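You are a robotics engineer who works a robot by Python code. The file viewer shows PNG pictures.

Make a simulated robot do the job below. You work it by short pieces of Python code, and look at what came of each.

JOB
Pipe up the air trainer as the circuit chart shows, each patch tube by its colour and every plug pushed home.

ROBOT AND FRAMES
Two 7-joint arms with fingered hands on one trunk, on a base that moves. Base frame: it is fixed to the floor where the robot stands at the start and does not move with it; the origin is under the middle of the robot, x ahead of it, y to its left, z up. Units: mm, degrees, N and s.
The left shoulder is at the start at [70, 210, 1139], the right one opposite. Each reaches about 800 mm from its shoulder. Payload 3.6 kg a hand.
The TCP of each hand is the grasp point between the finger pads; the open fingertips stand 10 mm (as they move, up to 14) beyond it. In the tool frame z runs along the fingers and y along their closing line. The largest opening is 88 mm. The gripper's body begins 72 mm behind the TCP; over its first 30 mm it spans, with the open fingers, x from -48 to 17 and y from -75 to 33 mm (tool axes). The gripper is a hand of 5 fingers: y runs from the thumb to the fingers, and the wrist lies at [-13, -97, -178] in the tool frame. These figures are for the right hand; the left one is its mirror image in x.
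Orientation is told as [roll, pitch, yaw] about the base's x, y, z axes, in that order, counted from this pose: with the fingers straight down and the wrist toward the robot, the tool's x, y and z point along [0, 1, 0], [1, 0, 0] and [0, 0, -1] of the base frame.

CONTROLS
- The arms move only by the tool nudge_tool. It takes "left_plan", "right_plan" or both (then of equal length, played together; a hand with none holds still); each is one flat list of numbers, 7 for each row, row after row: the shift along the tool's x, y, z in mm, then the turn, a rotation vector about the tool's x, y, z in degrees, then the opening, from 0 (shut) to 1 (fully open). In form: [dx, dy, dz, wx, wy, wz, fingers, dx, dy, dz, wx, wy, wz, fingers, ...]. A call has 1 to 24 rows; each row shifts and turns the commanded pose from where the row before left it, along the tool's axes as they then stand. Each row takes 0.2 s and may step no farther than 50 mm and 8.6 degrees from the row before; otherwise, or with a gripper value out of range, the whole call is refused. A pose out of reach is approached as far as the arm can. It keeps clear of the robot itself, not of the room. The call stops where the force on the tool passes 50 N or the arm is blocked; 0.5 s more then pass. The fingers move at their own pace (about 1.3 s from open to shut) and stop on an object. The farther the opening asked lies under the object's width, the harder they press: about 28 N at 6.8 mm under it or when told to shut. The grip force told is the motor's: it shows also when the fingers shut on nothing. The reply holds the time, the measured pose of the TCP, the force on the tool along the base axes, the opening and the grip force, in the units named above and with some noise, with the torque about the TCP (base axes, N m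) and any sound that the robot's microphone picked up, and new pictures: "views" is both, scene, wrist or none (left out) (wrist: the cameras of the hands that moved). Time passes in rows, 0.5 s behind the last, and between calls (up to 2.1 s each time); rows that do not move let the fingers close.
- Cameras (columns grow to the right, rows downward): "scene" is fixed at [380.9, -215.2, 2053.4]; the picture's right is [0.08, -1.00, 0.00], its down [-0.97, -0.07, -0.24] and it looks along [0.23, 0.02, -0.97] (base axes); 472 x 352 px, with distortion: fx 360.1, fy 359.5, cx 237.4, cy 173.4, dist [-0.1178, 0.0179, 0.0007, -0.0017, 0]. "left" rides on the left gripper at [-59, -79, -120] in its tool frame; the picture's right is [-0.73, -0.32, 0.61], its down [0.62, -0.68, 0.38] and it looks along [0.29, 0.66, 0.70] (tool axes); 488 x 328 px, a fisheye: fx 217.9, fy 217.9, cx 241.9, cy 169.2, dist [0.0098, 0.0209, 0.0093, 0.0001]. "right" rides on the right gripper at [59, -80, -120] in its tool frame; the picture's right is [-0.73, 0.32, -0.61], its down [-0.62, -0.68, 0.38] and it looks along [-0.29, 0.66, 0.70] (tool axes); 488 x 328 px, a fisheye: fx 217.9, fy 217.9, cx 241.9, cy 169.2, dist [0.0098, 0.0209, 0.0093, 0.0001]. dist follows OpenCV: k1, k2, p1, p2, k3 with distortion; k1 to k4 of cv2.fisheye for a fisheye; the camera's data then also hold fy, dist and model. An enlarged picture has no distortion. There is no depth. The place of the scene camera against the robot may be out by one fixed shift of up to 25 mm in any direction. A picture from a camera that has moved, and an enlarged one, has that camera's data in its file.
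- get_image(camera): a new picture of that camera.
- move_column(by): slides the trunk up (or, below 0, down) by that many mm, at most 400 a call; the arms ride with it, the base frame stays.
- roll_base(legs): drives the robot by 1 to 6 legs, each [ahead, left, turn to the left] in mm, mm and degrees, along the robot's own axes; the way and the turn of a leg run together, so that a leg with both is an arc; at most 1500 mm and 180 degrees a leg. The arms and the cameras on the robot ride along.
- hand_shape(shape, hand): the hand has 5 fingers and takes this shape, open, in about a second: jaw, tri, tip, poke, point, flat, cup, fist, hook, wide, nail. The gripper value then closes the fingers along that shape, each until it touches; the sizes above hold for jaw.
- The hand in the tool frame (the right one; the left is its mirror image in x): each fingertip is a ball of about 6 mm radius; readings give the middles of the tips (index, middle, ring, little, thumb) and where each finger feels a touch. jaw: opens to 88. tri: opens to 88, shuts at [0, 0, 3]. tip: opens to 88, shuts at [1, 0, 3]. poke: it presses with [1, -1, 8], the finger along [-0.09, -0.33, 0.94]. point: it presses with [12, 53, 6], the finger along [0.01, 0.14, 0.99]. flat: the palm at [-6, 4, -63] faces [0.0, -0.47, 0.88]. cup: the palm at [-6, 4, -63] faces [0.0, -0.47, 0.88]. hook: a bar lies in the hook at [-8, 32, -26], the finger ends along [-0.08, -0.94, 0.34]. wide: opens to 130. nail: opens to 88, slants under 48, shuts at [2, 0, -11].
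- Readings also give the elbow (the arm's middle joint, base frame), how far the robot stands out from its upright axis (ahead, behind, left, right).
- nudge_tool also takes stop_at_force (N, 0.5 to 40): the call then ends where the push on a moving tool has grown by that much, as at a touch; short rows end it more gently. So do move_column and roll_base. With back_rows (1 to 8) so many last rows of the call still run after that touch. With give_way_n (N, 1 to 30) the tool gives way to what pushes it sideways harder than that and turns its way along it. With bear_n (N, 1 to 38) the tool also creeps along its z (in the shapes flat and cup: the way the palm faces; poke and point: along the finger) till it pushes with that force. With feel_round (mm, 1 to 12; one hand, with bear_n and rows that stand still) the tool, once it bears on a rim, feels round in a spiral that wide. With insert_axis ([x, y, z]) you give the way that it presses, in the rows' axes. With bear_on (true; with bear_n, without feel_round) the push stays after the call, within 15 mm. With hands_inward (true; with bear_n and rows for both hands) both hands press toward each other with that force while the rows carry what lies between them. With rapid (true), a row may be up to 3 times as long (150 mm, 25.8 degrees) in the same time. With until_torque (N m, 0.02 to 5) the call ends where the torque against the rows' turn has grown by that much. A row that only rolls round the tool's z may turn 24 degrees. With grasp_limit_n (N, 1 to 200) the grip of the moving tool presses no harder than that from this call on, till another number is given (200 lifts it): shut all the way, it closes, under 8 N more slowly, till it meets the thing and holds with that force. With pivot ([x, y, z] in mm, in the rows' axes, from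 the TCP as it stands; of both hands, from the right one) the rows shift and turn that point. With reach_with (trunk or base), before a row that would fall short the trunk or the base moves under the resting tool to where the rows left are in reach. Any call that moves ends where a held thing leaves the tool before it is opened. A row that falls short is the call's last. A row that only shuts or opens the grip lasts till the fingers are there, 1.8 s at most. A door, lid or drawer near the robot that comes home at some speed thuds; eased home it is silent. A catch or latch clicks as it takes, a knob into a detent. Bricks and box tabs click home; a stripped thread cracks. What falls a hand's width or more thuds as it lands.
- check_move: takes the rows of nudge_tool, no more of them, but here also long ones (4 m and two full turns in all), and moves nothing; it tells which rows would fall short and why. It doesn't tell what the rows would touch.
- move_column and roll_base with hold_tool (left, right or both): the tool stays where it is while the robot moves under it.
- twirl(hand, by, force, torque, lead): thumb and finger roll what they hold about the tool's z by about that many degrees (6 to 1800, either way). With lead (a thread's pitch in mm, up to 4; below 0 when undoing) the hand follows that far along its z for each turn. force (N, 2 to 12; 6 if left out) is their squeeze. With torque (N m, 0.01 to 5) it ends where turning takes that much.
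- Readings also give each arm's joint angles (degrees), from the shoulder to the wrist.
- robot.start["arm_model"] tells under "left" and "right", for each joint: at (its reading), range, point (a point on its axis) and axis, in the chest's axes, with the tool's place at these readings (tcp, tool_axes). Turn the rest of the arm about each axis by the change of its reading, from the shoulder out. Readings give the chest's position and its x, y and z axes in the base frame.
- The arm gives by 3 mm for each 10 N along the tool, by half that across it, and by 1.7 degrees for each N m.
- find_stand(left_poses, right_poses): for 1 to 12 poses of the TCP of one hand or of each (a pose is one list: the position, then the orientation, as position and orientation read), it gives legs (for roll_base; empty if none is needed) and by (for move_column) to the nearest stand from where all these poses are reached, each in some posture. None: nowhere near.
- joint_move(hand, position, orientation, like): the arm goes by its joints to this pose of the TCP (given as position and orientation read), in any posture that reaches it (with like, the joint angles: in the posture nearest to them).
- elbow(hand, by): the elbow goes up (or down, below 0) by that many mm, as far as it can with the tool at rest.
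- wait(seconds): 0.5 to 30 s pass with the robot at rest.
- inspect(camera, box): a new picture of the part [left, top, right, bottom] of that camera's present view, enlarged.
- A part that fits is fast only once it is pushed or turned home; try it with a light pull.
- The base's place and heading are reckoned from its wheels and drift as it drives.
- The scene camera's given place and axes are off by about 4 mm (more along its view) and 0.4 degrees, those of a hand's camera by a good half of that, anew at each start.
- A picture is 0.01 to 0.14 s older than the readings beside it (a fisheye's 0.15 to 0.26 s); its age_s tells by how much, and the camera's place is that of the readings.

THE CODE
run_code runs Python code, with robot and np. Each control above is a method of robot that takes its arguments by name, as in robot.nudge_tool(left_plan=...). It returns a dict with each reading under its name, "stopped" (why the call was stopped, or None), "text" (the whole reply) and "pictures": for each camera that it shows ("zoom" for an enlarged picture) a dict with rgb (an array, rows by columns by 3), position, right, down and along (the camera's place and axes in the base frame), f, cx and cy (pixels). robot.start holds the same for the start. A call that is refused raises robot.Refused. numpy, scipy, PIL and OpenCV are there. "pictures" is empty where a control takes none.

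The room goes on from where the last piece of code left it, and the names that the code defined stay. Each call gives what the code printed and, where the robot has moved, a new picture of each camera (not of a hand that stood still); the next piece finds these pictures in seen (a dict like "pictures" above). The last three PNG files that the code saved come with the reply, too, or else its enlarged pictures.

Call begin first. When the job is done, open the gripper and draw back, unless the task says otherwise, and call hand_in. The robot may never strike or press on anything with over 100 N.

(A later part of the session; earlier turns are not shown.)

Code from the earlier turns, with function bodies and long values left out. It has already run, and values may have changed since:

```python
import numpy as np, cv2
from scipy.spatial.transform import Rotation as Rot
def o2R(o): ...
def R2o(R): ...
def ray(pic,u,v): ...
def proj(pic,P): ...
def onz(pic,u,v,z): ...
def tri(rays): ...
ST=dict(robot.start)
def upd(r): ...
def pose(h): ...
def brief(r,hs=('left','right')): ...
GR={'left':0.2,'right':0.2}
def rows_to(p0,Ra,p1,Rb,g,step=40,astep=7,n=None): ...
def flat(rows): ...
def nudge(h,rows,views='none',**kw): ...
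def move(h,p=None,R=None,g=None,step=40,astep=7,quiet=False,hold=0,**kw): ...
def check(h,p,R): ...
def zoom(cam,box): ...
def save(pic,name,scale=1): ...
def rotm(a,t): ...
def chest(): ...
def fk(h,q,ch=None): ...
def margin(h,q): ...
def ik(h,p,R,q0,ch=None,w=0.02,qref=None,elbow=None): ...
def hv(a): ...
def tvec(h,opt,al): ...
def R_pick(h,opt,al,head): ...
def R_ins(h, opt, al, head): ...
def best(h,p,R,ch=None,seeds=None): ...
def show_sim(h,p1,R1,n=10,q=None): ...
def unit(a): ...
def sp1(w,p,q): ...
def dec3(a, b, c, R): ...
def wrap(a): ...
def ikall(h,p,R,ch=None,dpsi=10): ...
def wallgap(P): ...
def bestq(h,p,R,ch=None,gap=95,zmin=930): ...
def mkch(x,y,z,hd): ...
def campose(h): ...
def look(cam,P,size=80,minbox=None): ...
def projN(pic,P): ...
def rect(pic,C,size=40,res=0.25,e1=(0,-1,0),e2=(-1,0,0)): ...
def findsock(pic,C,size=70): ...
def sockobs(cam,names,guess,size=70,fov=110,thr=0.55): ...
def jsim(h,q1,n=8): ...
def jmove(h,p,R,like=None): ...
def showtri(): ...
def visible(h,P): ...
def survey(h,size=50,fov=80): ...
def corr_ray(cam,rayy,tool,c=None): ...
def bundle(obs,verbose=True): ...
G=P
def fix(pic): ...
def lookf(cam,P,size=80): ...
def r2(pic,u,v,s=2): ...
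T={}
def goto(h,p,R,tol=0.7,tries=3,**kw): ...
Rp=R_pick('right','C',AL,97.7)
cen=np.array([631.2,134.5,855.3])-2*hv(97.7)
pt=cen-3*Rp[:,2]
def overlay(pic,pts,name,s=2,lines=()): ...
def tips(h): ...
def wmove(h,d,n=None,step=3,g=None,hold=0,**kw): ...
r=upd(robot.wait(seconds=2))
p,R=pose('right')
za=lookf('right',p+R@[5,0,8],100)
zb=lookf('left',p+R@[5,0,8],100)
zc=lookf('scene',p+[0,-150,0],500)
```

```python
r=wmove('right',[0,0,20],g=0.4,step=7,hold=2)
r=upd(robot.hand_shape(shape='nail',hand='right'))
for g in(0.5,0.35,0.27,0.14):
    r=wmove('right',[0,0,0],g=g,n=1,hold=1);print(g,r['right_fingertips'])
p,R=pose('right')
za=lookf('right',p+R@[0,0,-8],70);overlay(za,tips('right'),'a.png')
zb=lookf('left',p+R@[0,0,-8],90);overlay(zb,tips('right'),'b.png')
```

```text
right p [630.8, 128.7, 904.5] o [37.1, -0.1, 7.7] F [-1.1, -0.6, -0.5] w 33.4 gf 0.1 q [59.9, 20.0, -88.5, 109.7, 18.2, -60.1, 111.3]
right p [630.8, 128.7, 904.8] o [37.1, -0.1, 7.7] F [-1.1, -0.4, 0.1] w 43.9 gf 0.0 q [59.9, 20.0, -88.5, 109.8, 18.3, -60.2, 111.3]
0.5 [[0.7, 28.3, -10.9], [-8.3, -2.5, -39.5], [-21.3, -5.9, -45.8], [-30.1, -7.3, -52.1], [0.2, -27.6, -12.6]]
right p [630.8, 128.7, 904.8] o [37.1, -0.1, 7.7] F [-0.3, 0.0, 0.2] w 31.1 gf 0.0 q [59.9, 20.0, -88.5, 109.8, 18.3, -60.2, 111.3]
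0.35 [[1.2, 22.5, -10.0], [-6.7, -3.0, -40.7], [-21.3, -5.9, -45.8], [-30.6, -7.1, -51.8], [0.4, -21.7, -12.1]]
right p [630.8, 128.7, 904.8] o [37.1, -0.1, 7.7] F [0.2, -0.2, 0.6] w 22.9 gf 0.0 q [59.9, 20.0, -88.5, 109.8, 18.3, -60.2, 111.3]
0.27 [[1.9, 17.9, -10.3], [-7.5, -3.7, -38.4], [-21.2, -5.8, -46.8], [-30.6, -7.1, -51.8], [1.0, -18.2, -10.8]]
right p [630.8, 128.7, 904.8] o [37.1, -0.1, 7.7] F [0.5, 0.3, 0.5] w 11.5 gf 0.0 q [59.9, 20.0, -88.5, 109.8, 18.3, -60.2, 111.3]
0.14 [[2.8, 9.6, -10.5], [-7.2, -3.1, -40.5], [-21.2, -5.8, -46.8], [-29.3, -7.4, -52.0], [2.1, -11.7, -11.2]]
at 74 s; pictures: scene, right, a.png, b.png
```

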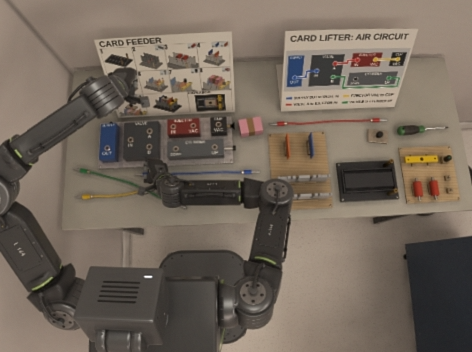

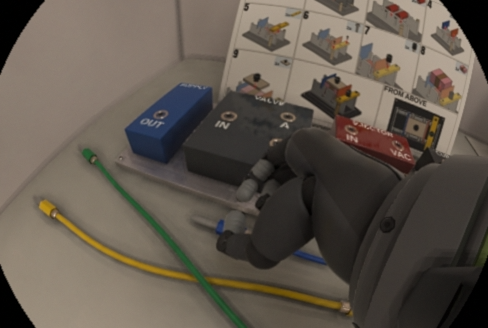

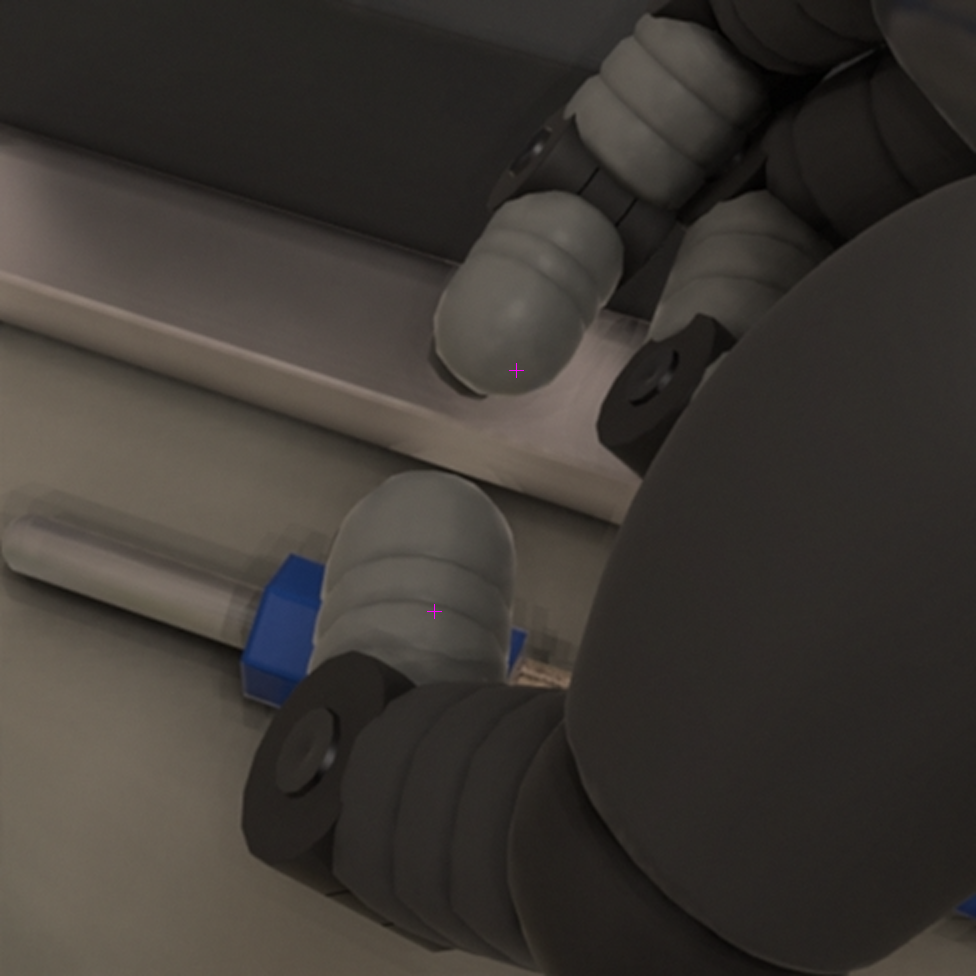

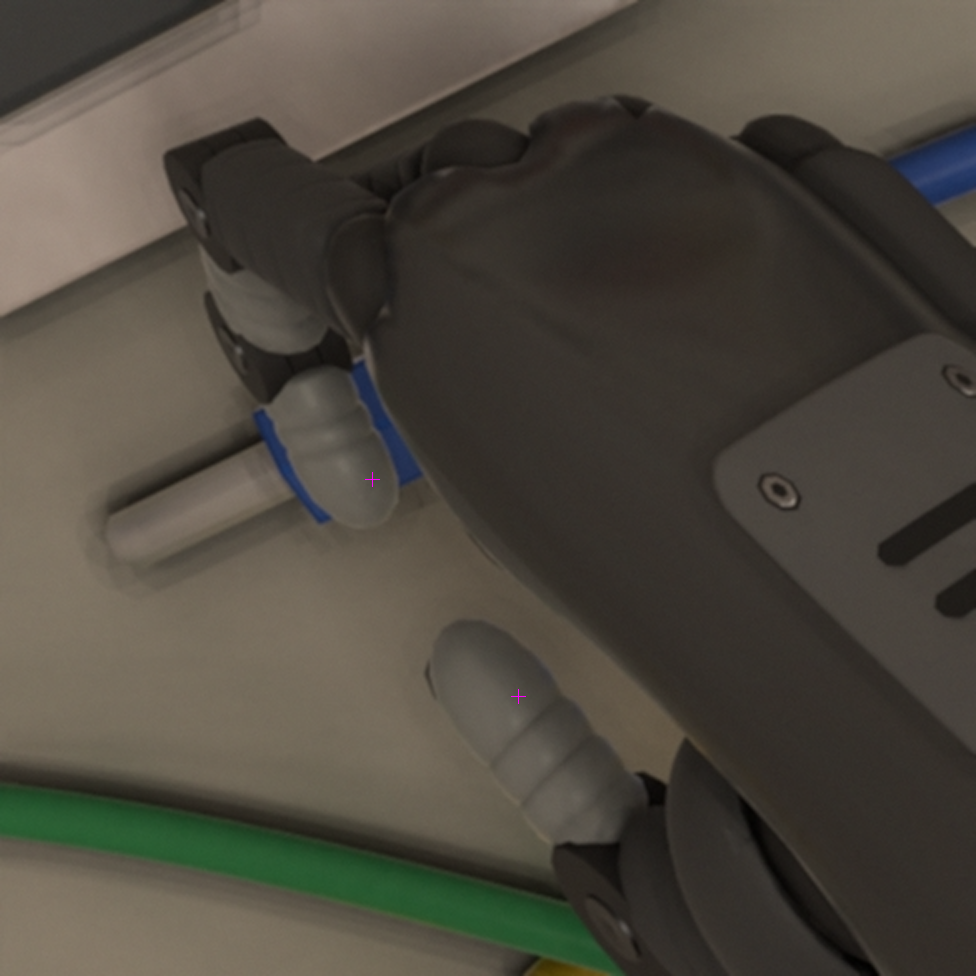

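```python
for al in(90,80,72):
    b=bestq('right',[631,134,850],R_pick('right','C',al,97));print(al,b)
    for k in('OUT','IN','A','B','EIN','VAC','CUP','UP'):
        print('   ',k,[(hd,(lambda b:'--' if b is None else int(b[0]))(bestq('right',G[k]+[0,0,25],R_ins('right','C',al,hd)))) for hd in(150,170,190,210,230)])
ZA=856.5
im=rect(fix(za) if False else za,[632,135,ZA],(110,50),0.125)[0]
zz=lookf('left',[632,135,ZA],100)
save(np.vstack([im,rect(zz,[632,135,ZA],(110,50),0.125)[0]]),'a.png')
```

```text
90 (np.float64(11.882608240312123), array([  90.62,   -9.73, -122.59,   90.36,   50.88,  -69.12,  117.12]), array([ 574.19, -134.11, 1185.18]), array([ 536.36,  109.79, 1027.84]))
    OUT [(150, '--'), (170, '--'), (190, 11), (210, 18), (230, 17)]
    IN [(150, '--'), (170, 14), (190, 25), (210, 31), (230, 29)]
    A [(150, 11), (170, 25), (190, 35), (210, 39), (230, 35)]
    B [(150, 11), (170, 27), (190, 39), (210, 45), (230, 44)]
    EIN [(150, 21), (170, 37), (190, 47), (210, 50), (230, 32)]
    VAC [(150, 29), (170, 45), (190, 55), (210, 56), (230, 25)]
    CUP [(150, 32), (170, 48), (190, 54), (210, 46), (230, 13)]
    UP [(150, 36), (170, 32), (190, 36), (210, 47), (230, 28)]
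80 (np.float64(17.849193798720677), array([  89.86,   -4.07, -122.68,   95.75,   42.38,  -63.15,  125.67]), array([ 583.02, -163.16, 1181.2 ]), array([ 540.1 ,   79.32, 1022.97]))
    OUT [(150, '--'), (170, '--'), (190, 12), (210, 19), (230, 19)]
    IN [(150, 0), (170, 15), (190, 26), (210, 32), (230, 31)]
    A [(150, 12), (170, 26), (190, 36), (210, 40), (230, 37)]
    B [(150, 12), (170, 26), (190, 40), (210, 46), (230, 45)]
    EIN [(150, 20), (170, 36), (190, 49), (210, 51), (230, 38)]
    VAC [(150, 29), (170, 45), (190, 51), (210, 60), (230, 31)]
    CUP [(150, 33), (170, 44), (190, 50), (210, 52), (230, 20)]
    UP [(150, 31), (170, 28), (190, 32), (210, 43), (230, 35)]
72 (np.float64(22.39089634615172), array([  88.51,    0.28, -122.92,   99.  ,   34.27,  -58.61,  132.74]), array([ 587.51, -186.11, 1173.86]), array([ 542.98,   55.84, 1015.28]))
    OUT [(150, '--'), (170, 0), (190, 12), (210, 19), (230, 19)]
    IN [(150, 2), (170, 16), (190, 27), (210, 32), (230, 31)]
    A [(150, 12), (170, 27), (190, 37), (210, 40), (230, 37)]
    B [(150, 11), (170, 25), (190, 40), (210, 46), (230, 45)]
    EIN [(150, 21), (170, 36), (190, 49), (210, 51), (230, 41)]
    VAC [(150, 25), (170, 41), (190, 49), (210, 59), (230, 34)]
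    CUP [(150, 29), (170, 42), (190, 48), (210, 54), (230, 23)]
    UP [(150, 29), (170, 26), (190, 30), (210, 41), (230, 38)]
at 74 s; pictures: a.png
```

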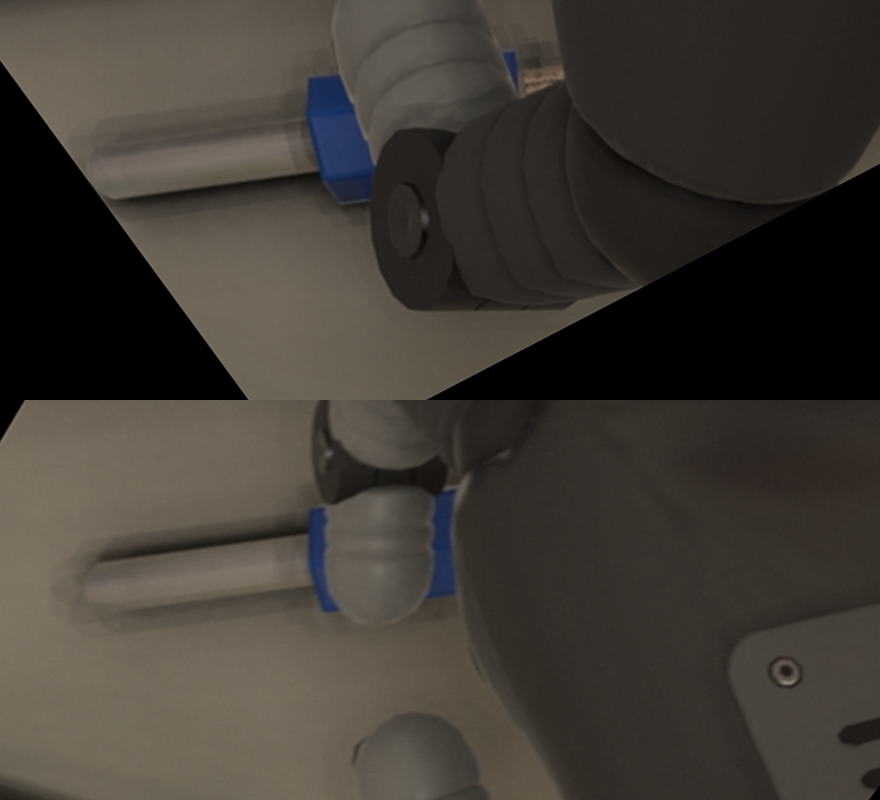

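```python
OFF={'right':np.array([2.,2.,1.]),'left':np.zeros(3)}
Rp=R_pick('right','C',80,97.3)
cen=np.array([640.4,137.1,856.5])-1.5*hv(97.3)-1.5*hv(7.3)
pt=cen-Rp@(np.array([2,0,-10.7])+OFF['right'])
GR['right']=0.27
r=upd(robot.elbow(hand='right',by=80));print(ST['right_elbow'],ST['right_joint angles'])
goto('right',pt+[0,0,40],Rp,tries=1)
goto('right',pt+[0,0,14],Rp,tries=3,step=10)
p,R=pose('right')
za=lookf('right',cen+[0,0,5],80);overlay(za,[t+R@OFF['right'] for t in tips('right')]+[cen],'a.png')
```

```text
[581.3, -274.6, 1133.1] [78.8, 17.1, -108.9, 109.6, 18.6, -53.8, 133.5]
right p [637.0, 132.2, 885.5] o [9.8, 0.0, 7.2] F [-0.1, 0.4, 0.2] w 23.5 gf 0.0 q [87.7, 0.5, -114.1, 98.3, 42.4, -69.0, 117.7]
   err [-0.41 -0.73 -0.75] elbow [585.6, -187.3, 1177.4] gap 661
right p [636.1, 132.3, 860.1] o [10.0, 0.0, 7.3] F [-1.7, -0.1, 1.0] w 24.7 gf 0.0 q [84.4, 0.2, -115.4, 96.2, 39.1, -67.8, 118.4]
   err [-1.31 -0.63 -0.15] elbow [584.8, -184.9, 1161.8] gap 658
at 79 s; pictures: scene, right, a.png
```

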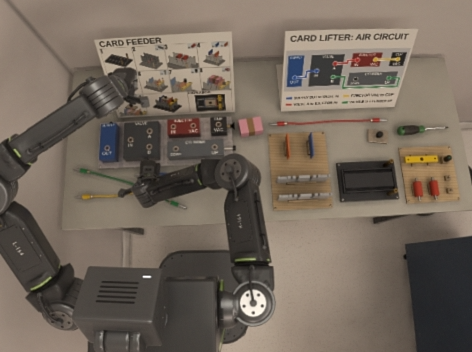

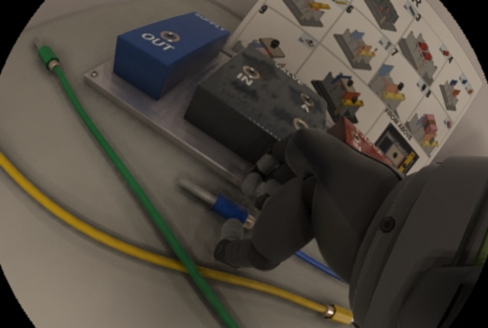

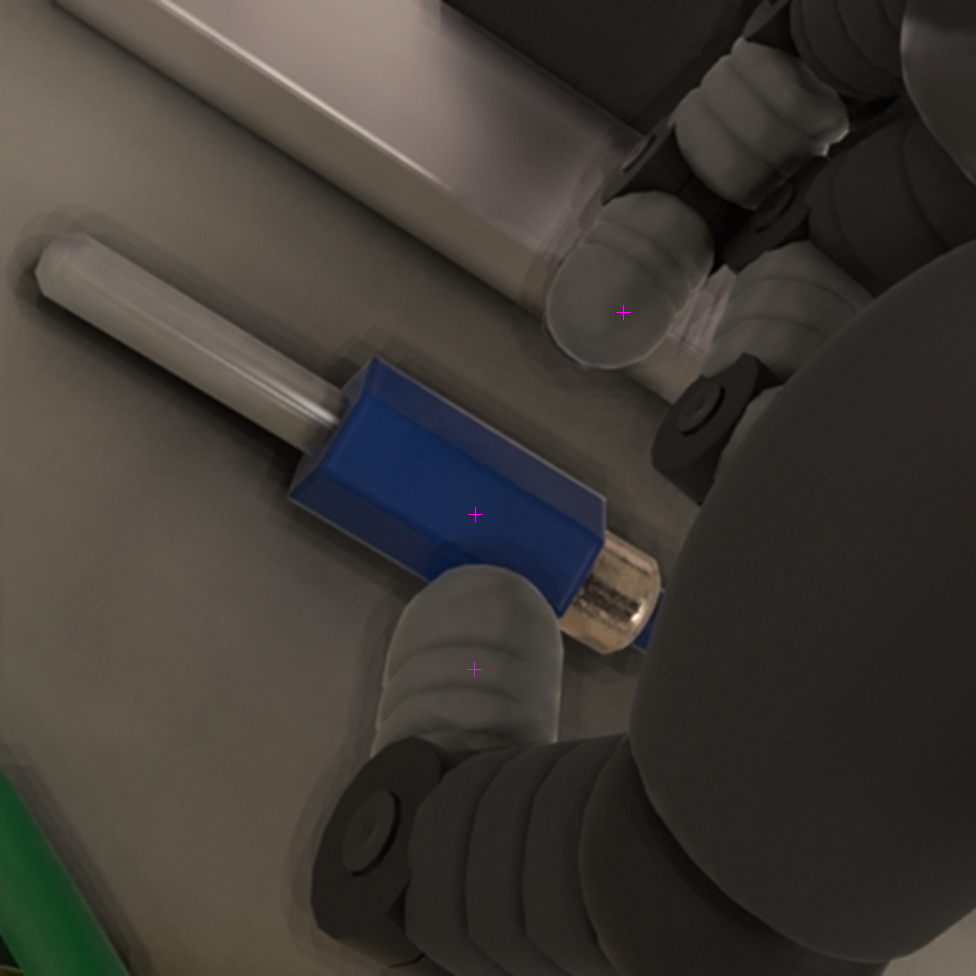

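```python
r=upd(robot.wait(seconds=0.5));print(r.get('right_touch'),r['right_mean force'])
r=wmove('right',[0.5,0,-17],step=1.2,stop_at_force=3);print(r.get('right_touch'),r['right_fingertips'])
p,R=pose('right')
print([t+R@OFF['right'] for t in tips('right')])
za=lookf('right',cen+[0,0,5],80);overlay(za,[t+R@OFF['right'] for t in tips('right')]+[cen],'a.png')
```

```text
None [-0.28, -0.08, 0.22]
right p [637.7, 130.3, 851.4] o [10.0, -0.1, 7.3] F [-0.2, 0.7, 1.3] w 24.3 gf 0.1 q [83.1, 0.2, -115.9, 95.4, 37.8, -67.5, 118.5]
STOPPED stopped in row 13 (right hand): the force on the tool changed by as much as was asked; the commanded pose now lies on the row's line, as far along as the tool got
[[-1.8, 30.6, -13.7], None, None, None, None] [[1.6, 18.6, -11.0], [-7.4, -2.7, -38.7], [-21.2, -6.2, -46.2], [-29.3, -7.4, -52.0], [1.4, -19.7, -11.0]]
[array([657.89, 134.71, 861.91]), array([619.92, 129.65, 861.81])]
at 83 s; pictures: scene, right, a.png
```

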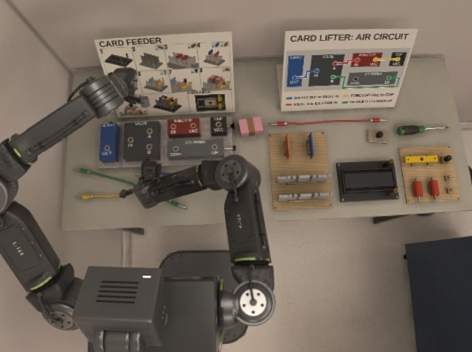

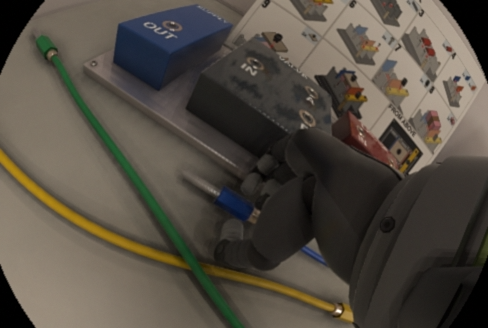

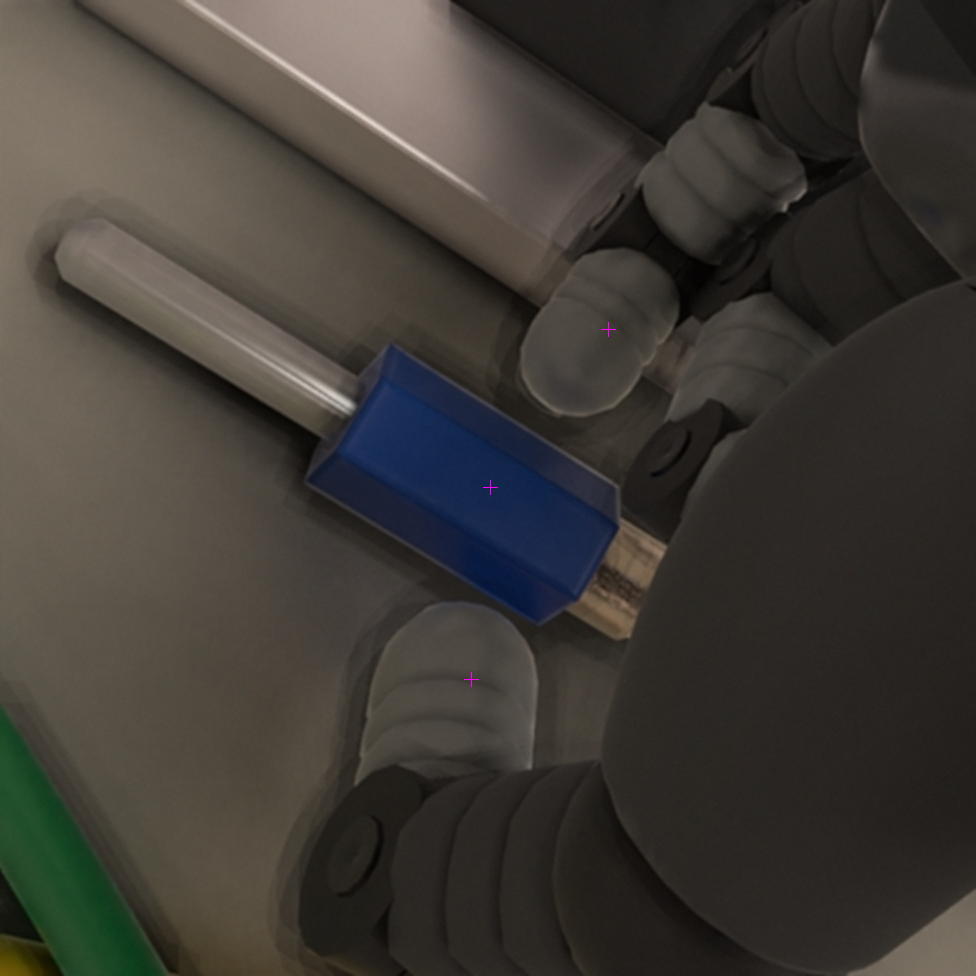

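```python
r=wmove('right',-10*hv(7.3)+[0,1.5,0],step=2.5)
r=wmove('right',[0,0,-9],step=1.0,stop_at_force=3);print(r.get('right_touch'),r['right_fingertips'])
p,R=pose('right')
print([t+R@OFF['right'] for t in tips('right')])
za=lookf('right',cen+[-6,0,0],80);overlay(za,[t+R@OFF['right'] for t in tips('right')]+[cen],'a.png')
```

```text
right p [626.3, 131.5, 850.1] o [10.0, 0.0, 7.2] F [0.0, 0.0, 1.0] w 24.3 gf 0.1 q [82.5, -0.2, -115.9, 96.6, 37.1, -68.9, 119.6]
right p [627.1, 131.3, 846.9] o [10.0, 0.1, 7.3] F [0.8, -1.3, 2.4] w 24.4 gf 0.1 q [82.0, -0.2, -115.9, 96.1, 36.8, -68.6, 119.4]
STOPPED stopped in row 7 (right hand): the force on the tool changed by as much as was asked; the commanded pose now lies on the row's line, as far along as the tool got
None [[2.1, 18.6, -9.8], [-7.4, -2.7, -38.7], [-21.2, -6.2, -46.2], [-29.3, -7.4, -52.0], [2.2, -19.0, -11.0]]
[array([647.23, 136.41, 856.24]), array([609.95, 131.52, 857.51])]
at 86 s; pictures: scene, right, a.png
```

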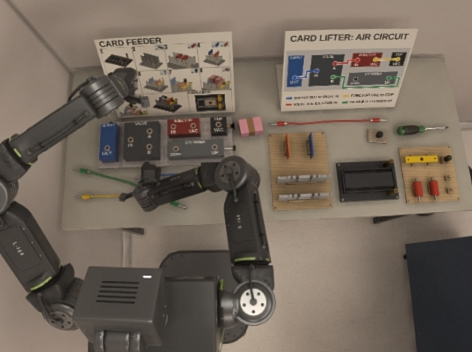

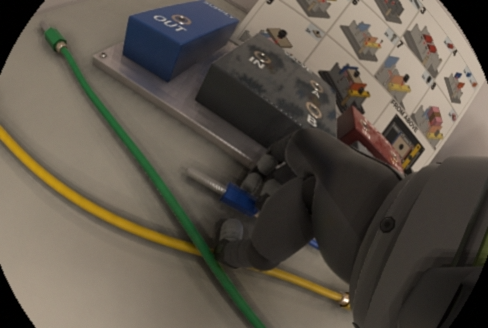

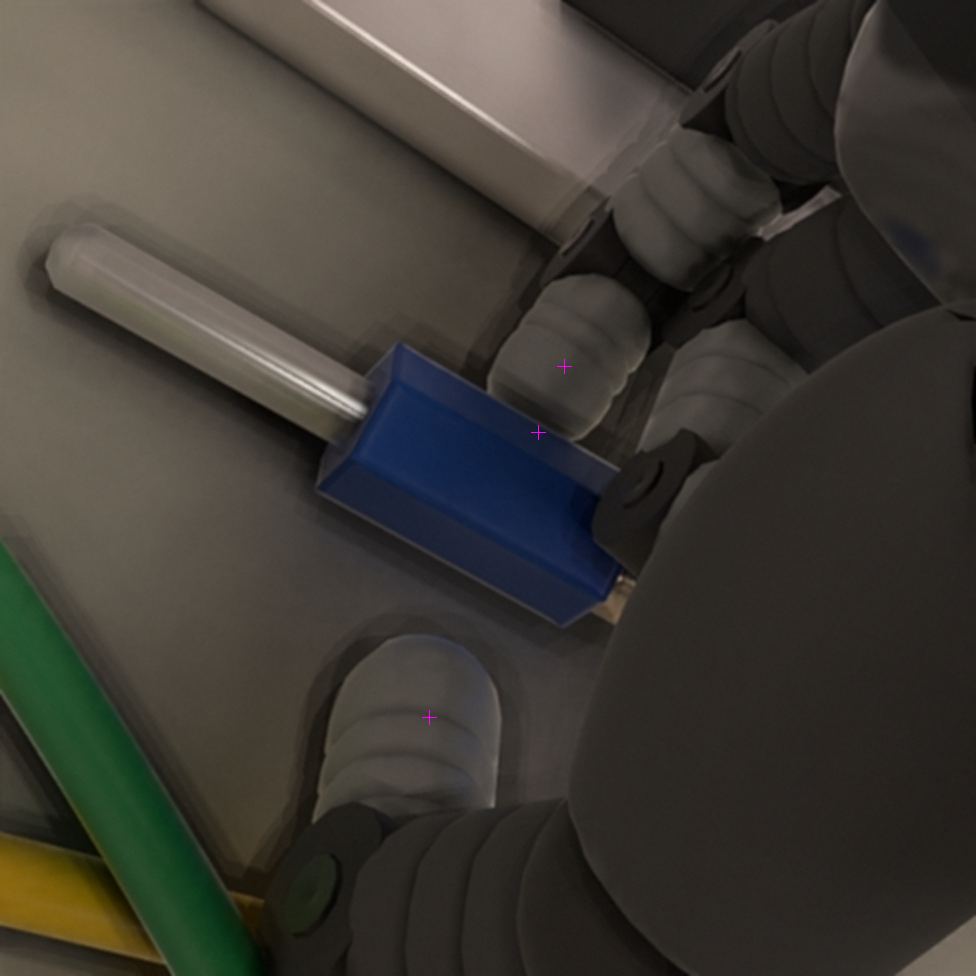

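```python
def tinfo(h):
    print('   touch',ST.get(h+'_touch') if (h+'_touch') in LAST else None,'tips',[ST[h+'_fingertips'][i] for i in(0,4)])
_upd=upd
def upd(r):
    global LAST
    LAST=r
    for h in('left','right'): ST[h+'_touch']=r.get(h+'_touch')
    for k,v in r.items():
        if k not in('pictures','text'): ST[k]=v
    for ln in r['text'].split('\n'):
        if 'sound' in ln.lower() or 'click' in ln.lower() or 'thud' in ln.lower() or 'heard' in ln.lower(): print('   >>',ln)
    return r
r=wmove('right',[0,0,0],g=0.0,n=1,hold=3,grasp_limit_n=6,bear_n=3);tinfo('right')
p,R=pose('right');za=lookf('right',p+R@[10,0,-8],90);save(za,'a.png',2)
r=wmove('right',[0,0,24],step=8);tinfo('right')
r=upd(robot.wait(seconds=3));brief(r,('right',));tinfo('right')
p,R=pose('right');za=lookf('right',p+R@[10,0,-8],90);save(za,'b.png',2)
```

```text
right p [626.7, 131.6, 846.6] o [10.0, 0.1, 7.3] F [-0.6, -0.8, 2.3] w 9.4 gf 5.7 q [81.8, -0.2, -115.9, 96.1, 36.6, -68.8, 119.5]
   touch [[2.5, 4.6, -9.8], None, None, None, [1.8, -9.7, -10.0]] tips [[2.4, 9.5, -9.9], [2.8, -14.2, -12.2]]
right p [625.4, 132.1, 868.9] o [10.0, 0.0, 7.3] F [0.4, 0.2, -0.7] w 8.9 gf 6.3 q [84.0, 0.7, -113.7, 98.7, 38.8, -70.7, 118.4]
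   touch [[2.9, 5.5, -8.8], None, None, None, [1.6, -9.7, -9.4]] tips [[2.4, 9.5, -9.9], [2.8, -14.2, -12.2]]
right p [625.6, 132.0, 868.9] o [10.0, 0.0, 7.2] F [0.3, 0.9, -0.1] w 8.9 gf 5.6 q [84.0, 0.7, -113.7, 98.6, 38.8, -70.7, 118.4]
   touch [[2.6, 5.4, -9.6], None, None, None, [2.1, -9.8, -8.9]] tips [[2.4, 9.5, -9.9], [2.8, -14.2, -12.2]]
at 92 s; pictures: scene, right, a.png, b.png
```

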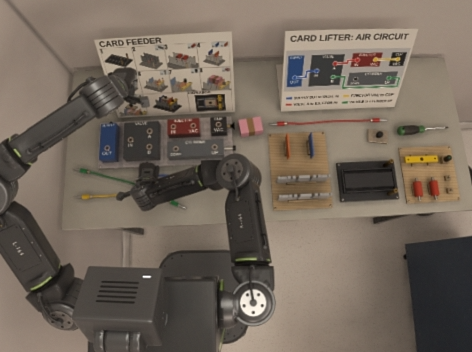

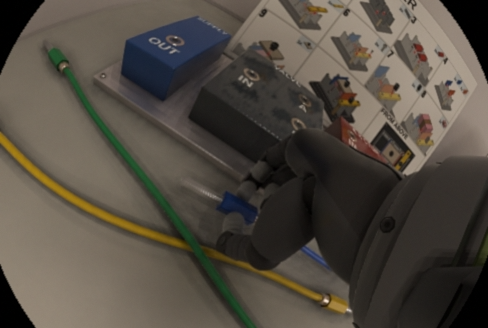

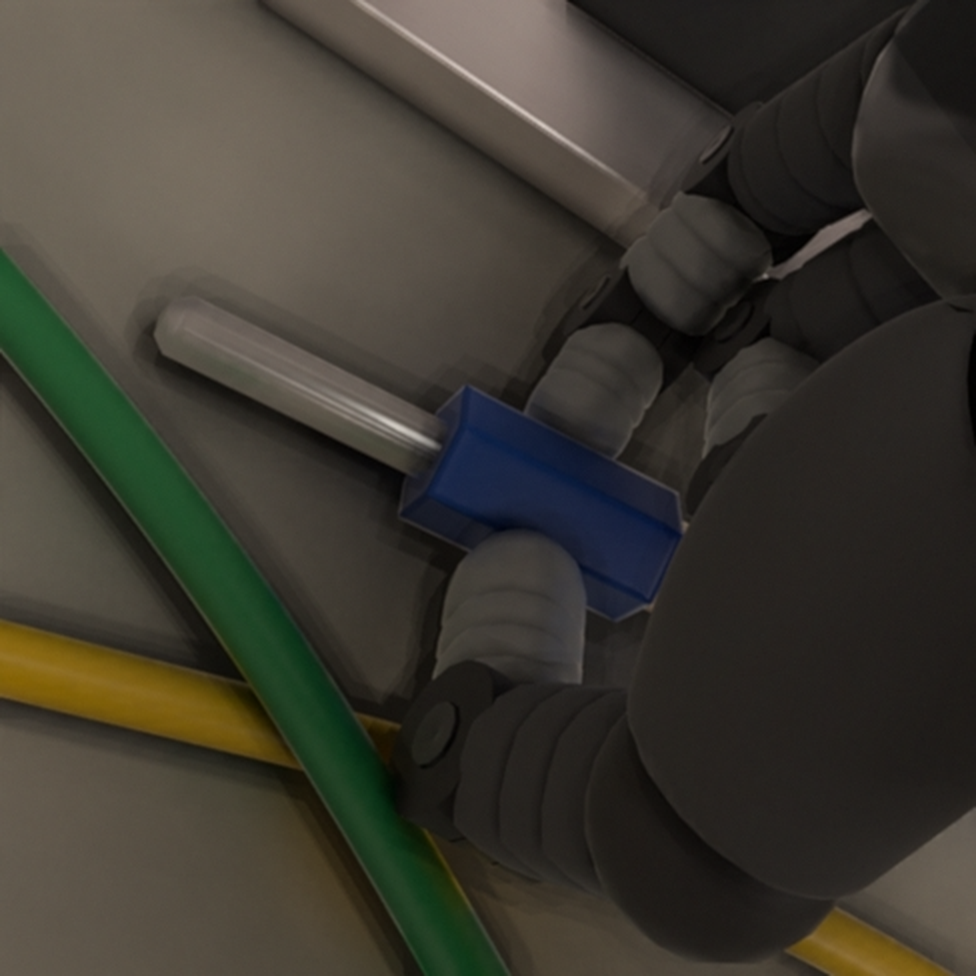

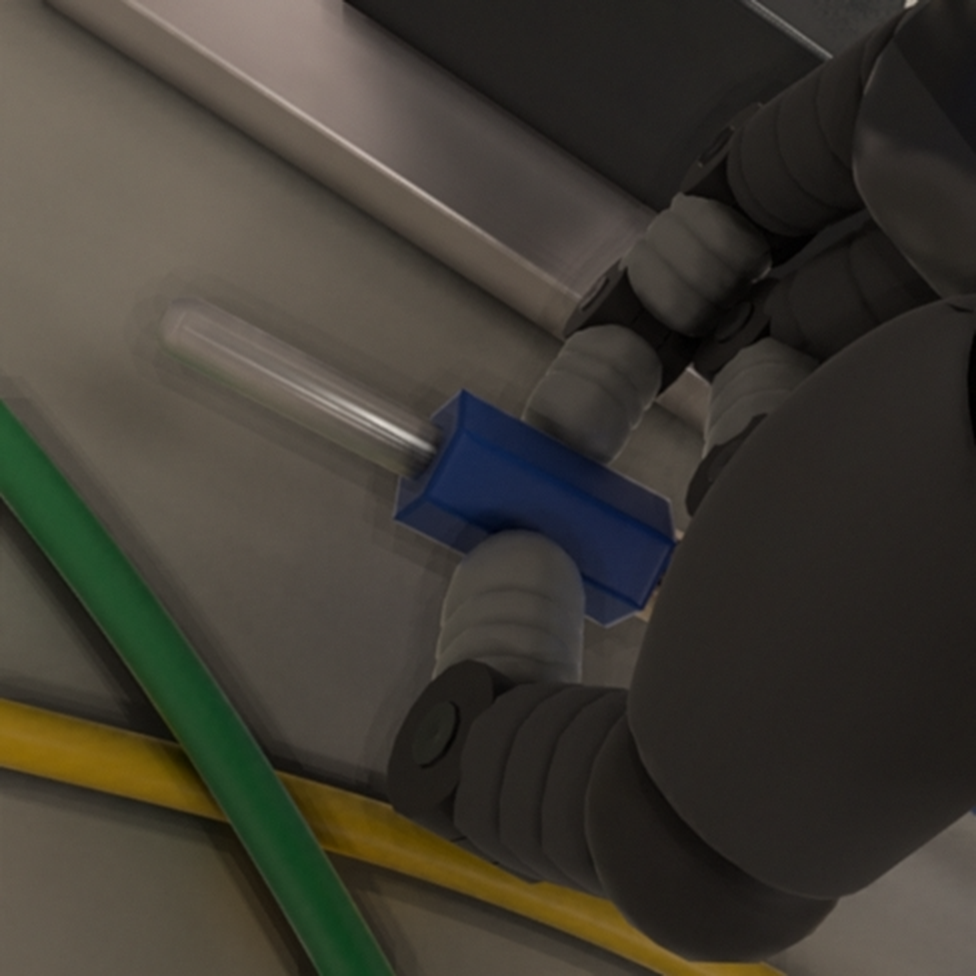

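```python
ims=[]
for f in(10,15):
    r=wmove('right',[0,0,0],g=0.0,n=1,hold=3,grasp_limit_n=f);tinfo('right')
    r=upd(robot.wait(seconds=2));brief(r,('right',));tinfo('right')
    p,R=pose('right');za=lookf('right',p+R@[10,0,-8],90);ims.append(za['rgb'])
save(np.hstack(ims),'a.png',1.5)
```

```text
right p [625.6, 132.0, 868.8] o [10.0, 0.0, 7.2] F [-0.3, -0.1, -0.3] w 7.1 gf 10.3 q [84.0, 0.7, -113.7, 98.6, 38.8, -70.7, 118.4]
   touch [[1.5, 4.0, -7.1], None, None, None, [3.1, -9.1, -8.0]] tips [[3.4, 8.1, -10.1], [2.0, -13.0, -12.2]]
right p [625.6, 132.0, 868.9] o [10.0, 0.0, 7.2] F [0.0, 0.3, -0.2] w 6.6 gf 10.3 q [84.0, 0.7, -113.7, 98.6, 38.8, -70.7, 118.4]
   touch [[3.3, 3.8, -7.1], None, None, None, [2.1, -9.1, -8.3]] tips [[3.6, 6.1, -9.5], [2.0, -13.0, -12.2]]
right p [625.6, 132.1, 868.9] o [10.0, 0.0, 7.2] F [1.0, 0.3, -1.0] w 4.9 gf 15.5 q [84.0, 0.7, -113.7, 98.6, 38.8, -70.7, 118.4]
   touch [[1.8, 3.9, -7.2], None, None, None, [0.8, -8.9, -6.9]] tips [[2.4, 7.0, -10.7], [2.3, -12.2, -10.5]]
right p [625.6, 132.1, 868.9] o [10.0, 0.0, 7.2] F [-0.2, 0.5, -0.1] w 4.9 gf 14.7 q [84.0, 0.7, -113.7, 98.6, 38.8, -70.7, 118.4]
   touch [[1.2, 4.1, -7.6], None, None, None, [0.4, -9.0, -6.7]] tips [[2.4, 7.0, -10.7], [2.3, -12.2, -10.5]]
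at 98 s; pictures: scene, right, a.png
```

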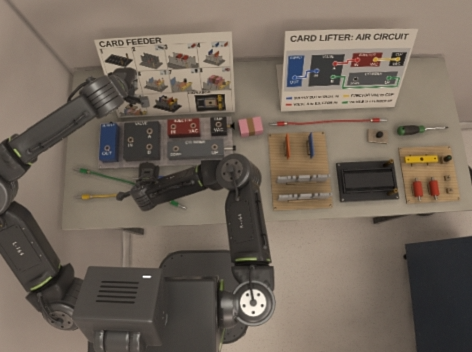

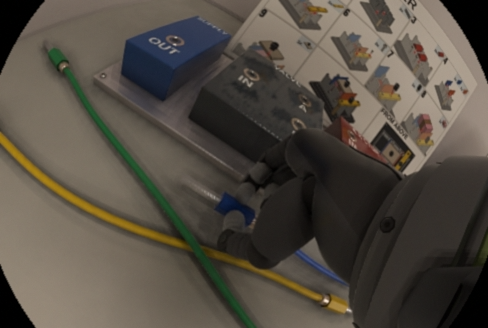

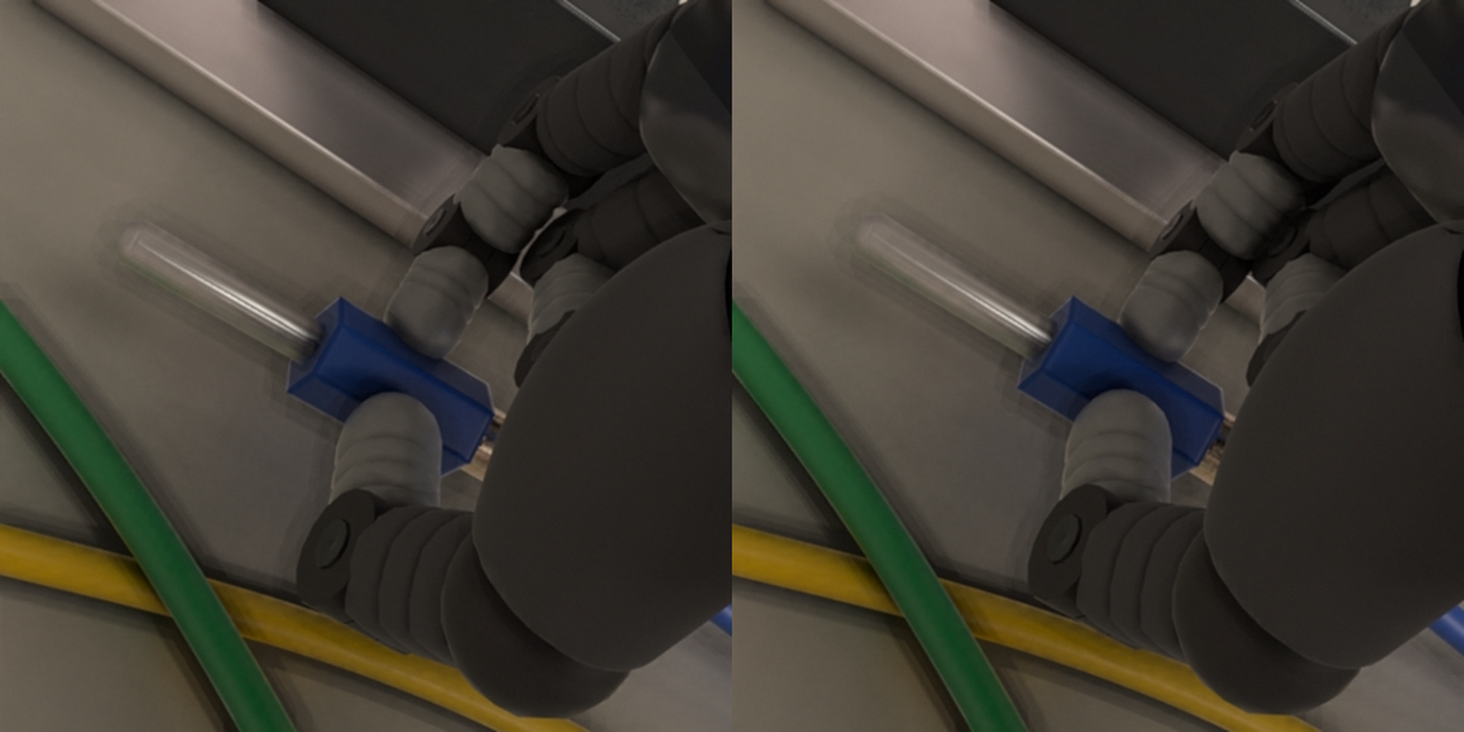

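```python
r=wmove('right',[0,0,0],g=0.0,n=1,hold=1,grasp_limit_n=11);tinfo('right')
r=wmove('right',[10,0,90],step=10);tinfo('right')
show_sim('right',[690,210,1000],R_ins('right','C',80,205),6)
p,R=pose('right');za=lookf('right',p+R@[10,0,-8],90);save(za,'a.png',1.5)
```

```text
right p [625.6, 132.0, 868.8] o [10.0, 0.0, 7.2] F [0.5, -0.3, 0.7] w 5.2 gf 11.6 q [84.0, 0.7, -113.7, 98.6, 38.8, -70.7, 118.4]
   touch [[1.7, 4.2, -7.6], None, None, None, [1.7, -9.1, -7.3]] tips [[2.4, 7.0, -10.7], [3.5, -11.7, -10.6]]
right p [636.6, 131.7, 958.9] o [10.0, 0.0, 7.2] F [-0.6, -0.4, -0.8] w 4.1 gf 10.5 q [96.2, 2.6, -109.0, 103.6, 51.3, -71.7, 115.3]
   touch [[1.4, 4.2, -6.9], None, None, None, [2.1, -9.0, -5.6]] tips [[3.0, 6.8, -8.9], [3.5, -11.7, -10.6]]
1 e0.0 m10 [ 100.   -3. -115.  103.   42.  -71.  108.] elb [ 581. -169. 1249.] wr [ 525.   88. 1119.]
2 e0.0 m11 [ 104.   -8. -121.  104.   31.  -70.  101.] elb [ 572. -145. 1265.] wr [ 513.   90. 1101.]
3 e0.0 m11 [ 107.  -12. -128.  104.   19.  -68.   96.] elb [ 562. -126. 1278.] wr [ 510.   84. 1080.]
4 e0.0 m8 [ 110.  -15. -135.  103.    6.  -66.   91.] elb [ 552. -111. 1287.] wr [ 520.   72. 1061.]
5 e0.0 m4 [ 112.  -18. -143.  101.   -9.  -62.   88.] elb [ 544. -100. 1294.] wr [ 542.   60. 1048.]
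6 e0.0 m0 [ 112.  -18. -147.   97.  -26.  -57.   81.] elb [ 547. -104. 1291.] wr [ 574.   49. 1043.]
at 101 s; pictures: scene, right, a.png
```

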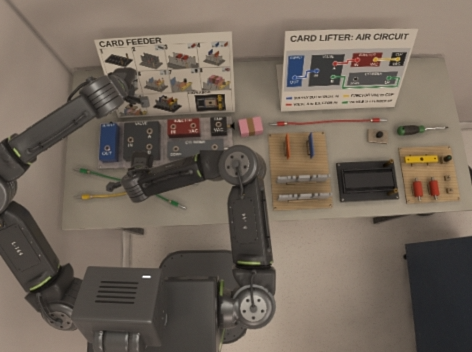

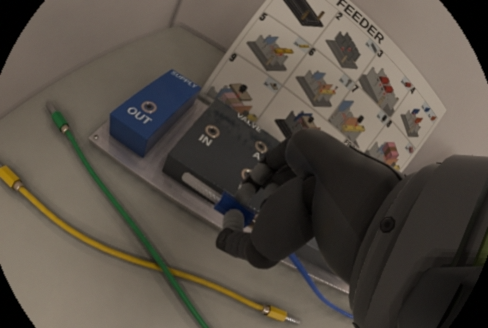

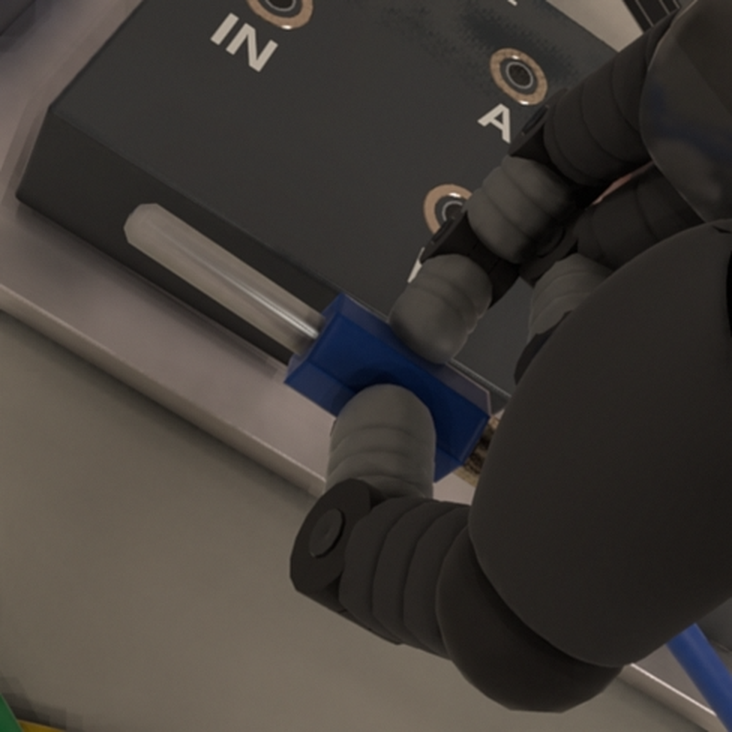

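```python
def ony(pic,u,v,s,y0):
    o,d=r2(pic,u,v,s);p,R=pic['tool'];o=R.T@(o-p);d=R.T@d
    return o+d*(y0-o[1])/d[1]
a=ony(za,135,214,1.5,-0.4);b=ony(za,308,336,1.5,-0.4);print(a,b,np.linalg.norm(a-b),np.degrees(np.arctan2((a-b)[0],(a-b)[2])))
r=upd(robot.wait(seconds=4));brief(r,('right',));tinfo('right')
p,R=pose('right');zb=lookf('right',p+R@[10,0,-8],90);save(np.hstack([za['rgb'],zb['rgb']]),'a.png',1.5)
zc=lookf('left',p+[0,-100,-50],400);save(zc,'b.png',2)
```

```text
[44.43 -0.4  -0.42] [16.36 -0.4  -2.34] 28.133679429711783 86.083435685769
right p [637.0, 130.8, 959.2] o [10.0, 0.0, 7.2] F [-0.1, -0.7, -0.2] w 4.1 gf 11.0 q [96.2, 2.7, -109.0, 103.6, 51.3, -71.7, 115.2]
   touch [[1.9, 4.1, -5.9], None, None, None, [3.5, -9.4, -5.8]] tips [[3.0, 6.8, -8.9], [3.5, -11.7, -10.6]]
at 105 s; pictures: scene, a.png, b.png
```

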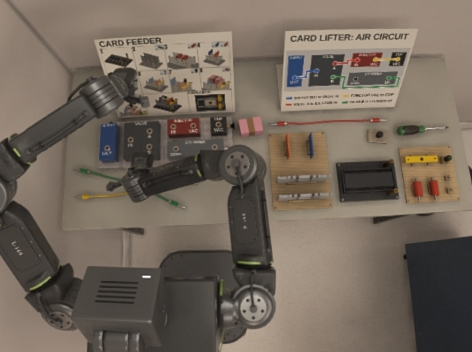

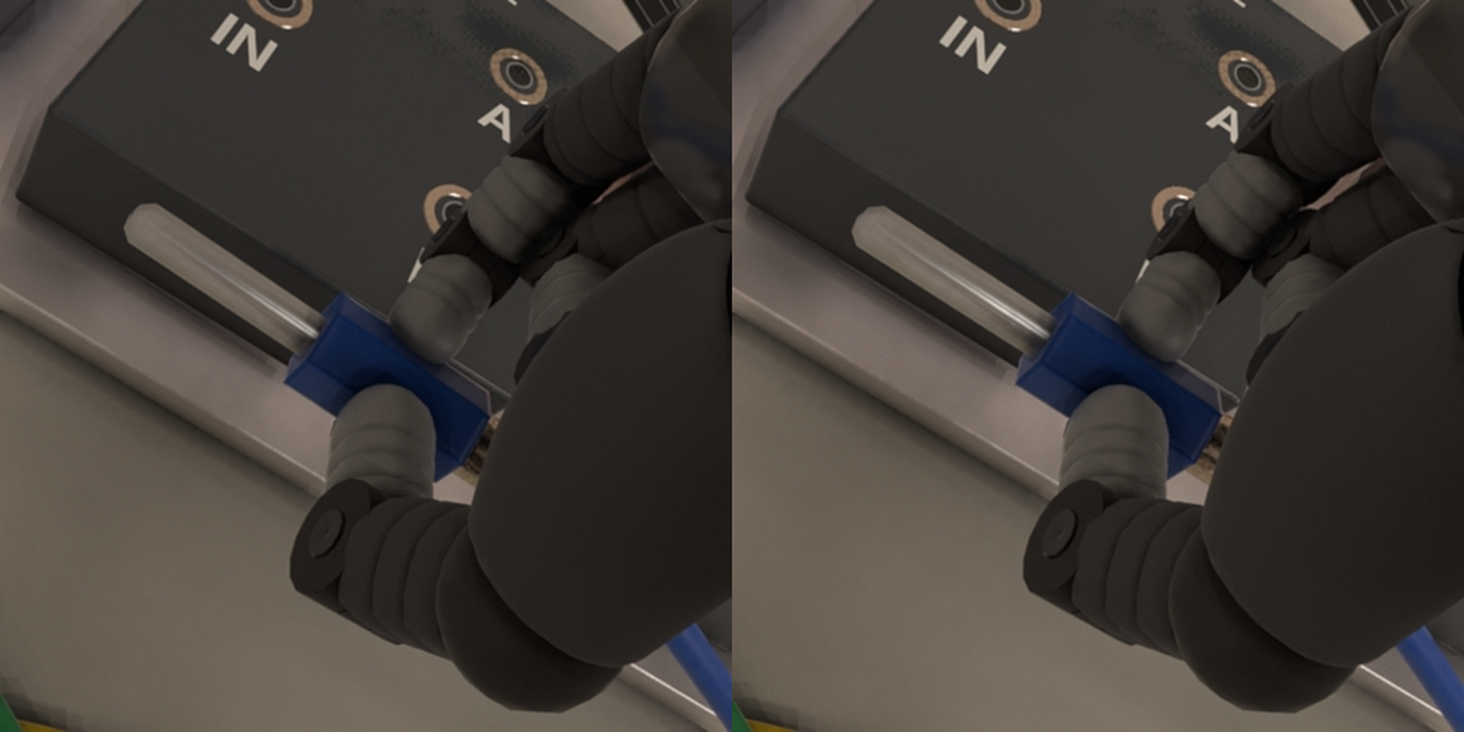

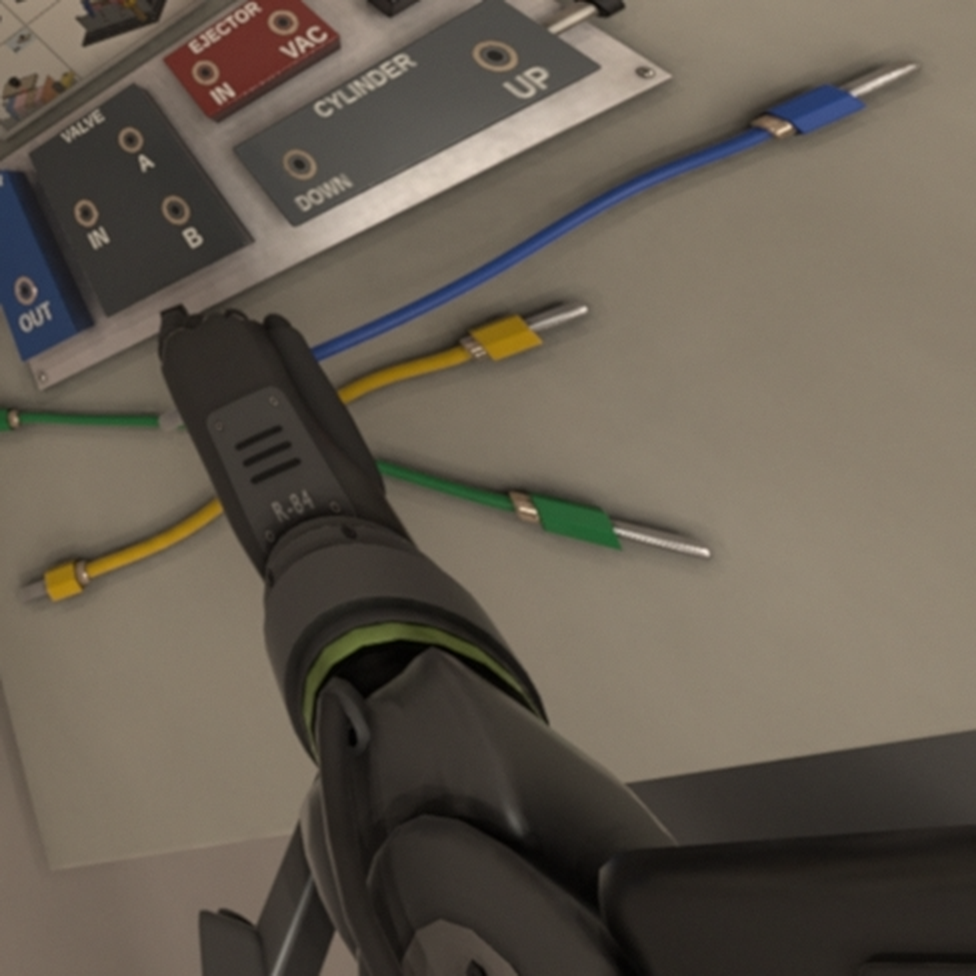

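```python
print(bestq('right',G['OUT']+[0,0,40],R_ins('right','C',86,210)))
Ri=R_ins('right','C',84,210)
p0,Ra=pose('right');rv=Rot.from_matrix(Ra.T@Ri).as_rotvec()
move('right',[660,110,1000],Ra@Rot.from_rotvec(rv/2).as_matrix(),step=15,astep=5);tinfo('right');print(ST['right_elbow'])
r=upd(robot.elbow(hand='right',by=-90));print(ST['right_elbow'],ST['right_joint angles'])
move('right',[680,110,1000],Ri,step=15,astep=5);tinfo('right');print(ST['right_elbow'])
p,R=pose('right');za=lookf('right',p+R@[10,0,-8],90);save(za,'a.png',1.5)
zc=lookf('left',p+[0,-80,-30],400);save(zc,'b.png',2)
```

```text
(np.float64(19.52090746723573), array([ 54.52,  -3.48, -88.35,  66.21, -66.91, -13.2 ,  36.36]), array([ 526.94, -168.17, 1029.78]), array([608.62, 104.3 , 960.79]))
right p [660.1, 110.1, 998.8] o [-37.0, -26.2, 63.6] F [0.1, 0.0, -0.9] w 4.1 gf 10.4 q [105.9, 2.6, -125.2, 118.6, 9.3, -74.9, 90.4]
   err [ 0.1  0.1 -1.2] ang 0.05
   touch [[0.0, 4.1, -6.2], None, None, None, [1.1, -8.9, -7.2]] tips [[2.4, 6.9, -9.7], [2.3, -11.5, -11.5]]
[581.3, -201.9, 1272.4]
[592.1, -250.5, 1172.0] [86.9, 12.5, -108.1, 118.7, 3.2, -77.3, 67.0]
right p [678.8, 109.9, 999.6] o [-84.1, -0.1, 120.3] F [-0.1, 0.0, -0.5] w 4.1 gf 11.1 q [92.2, 22.3, -125.3, 113.0, -48.8, -40.9, 50.2]
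   err [-1.2 -0.1 -0.4] ang 0.33
   touch [[2.0, 3.5, -6.4], None, None, None, [1.2, -9.2, -7.2]] tips [[2.4, 6.9, -9.7], [2.3, -11.5, -11.5]]
[586.4, -304.5, 1193.5]
at 114 s; pictures: scene, right, a.png, b.png
```

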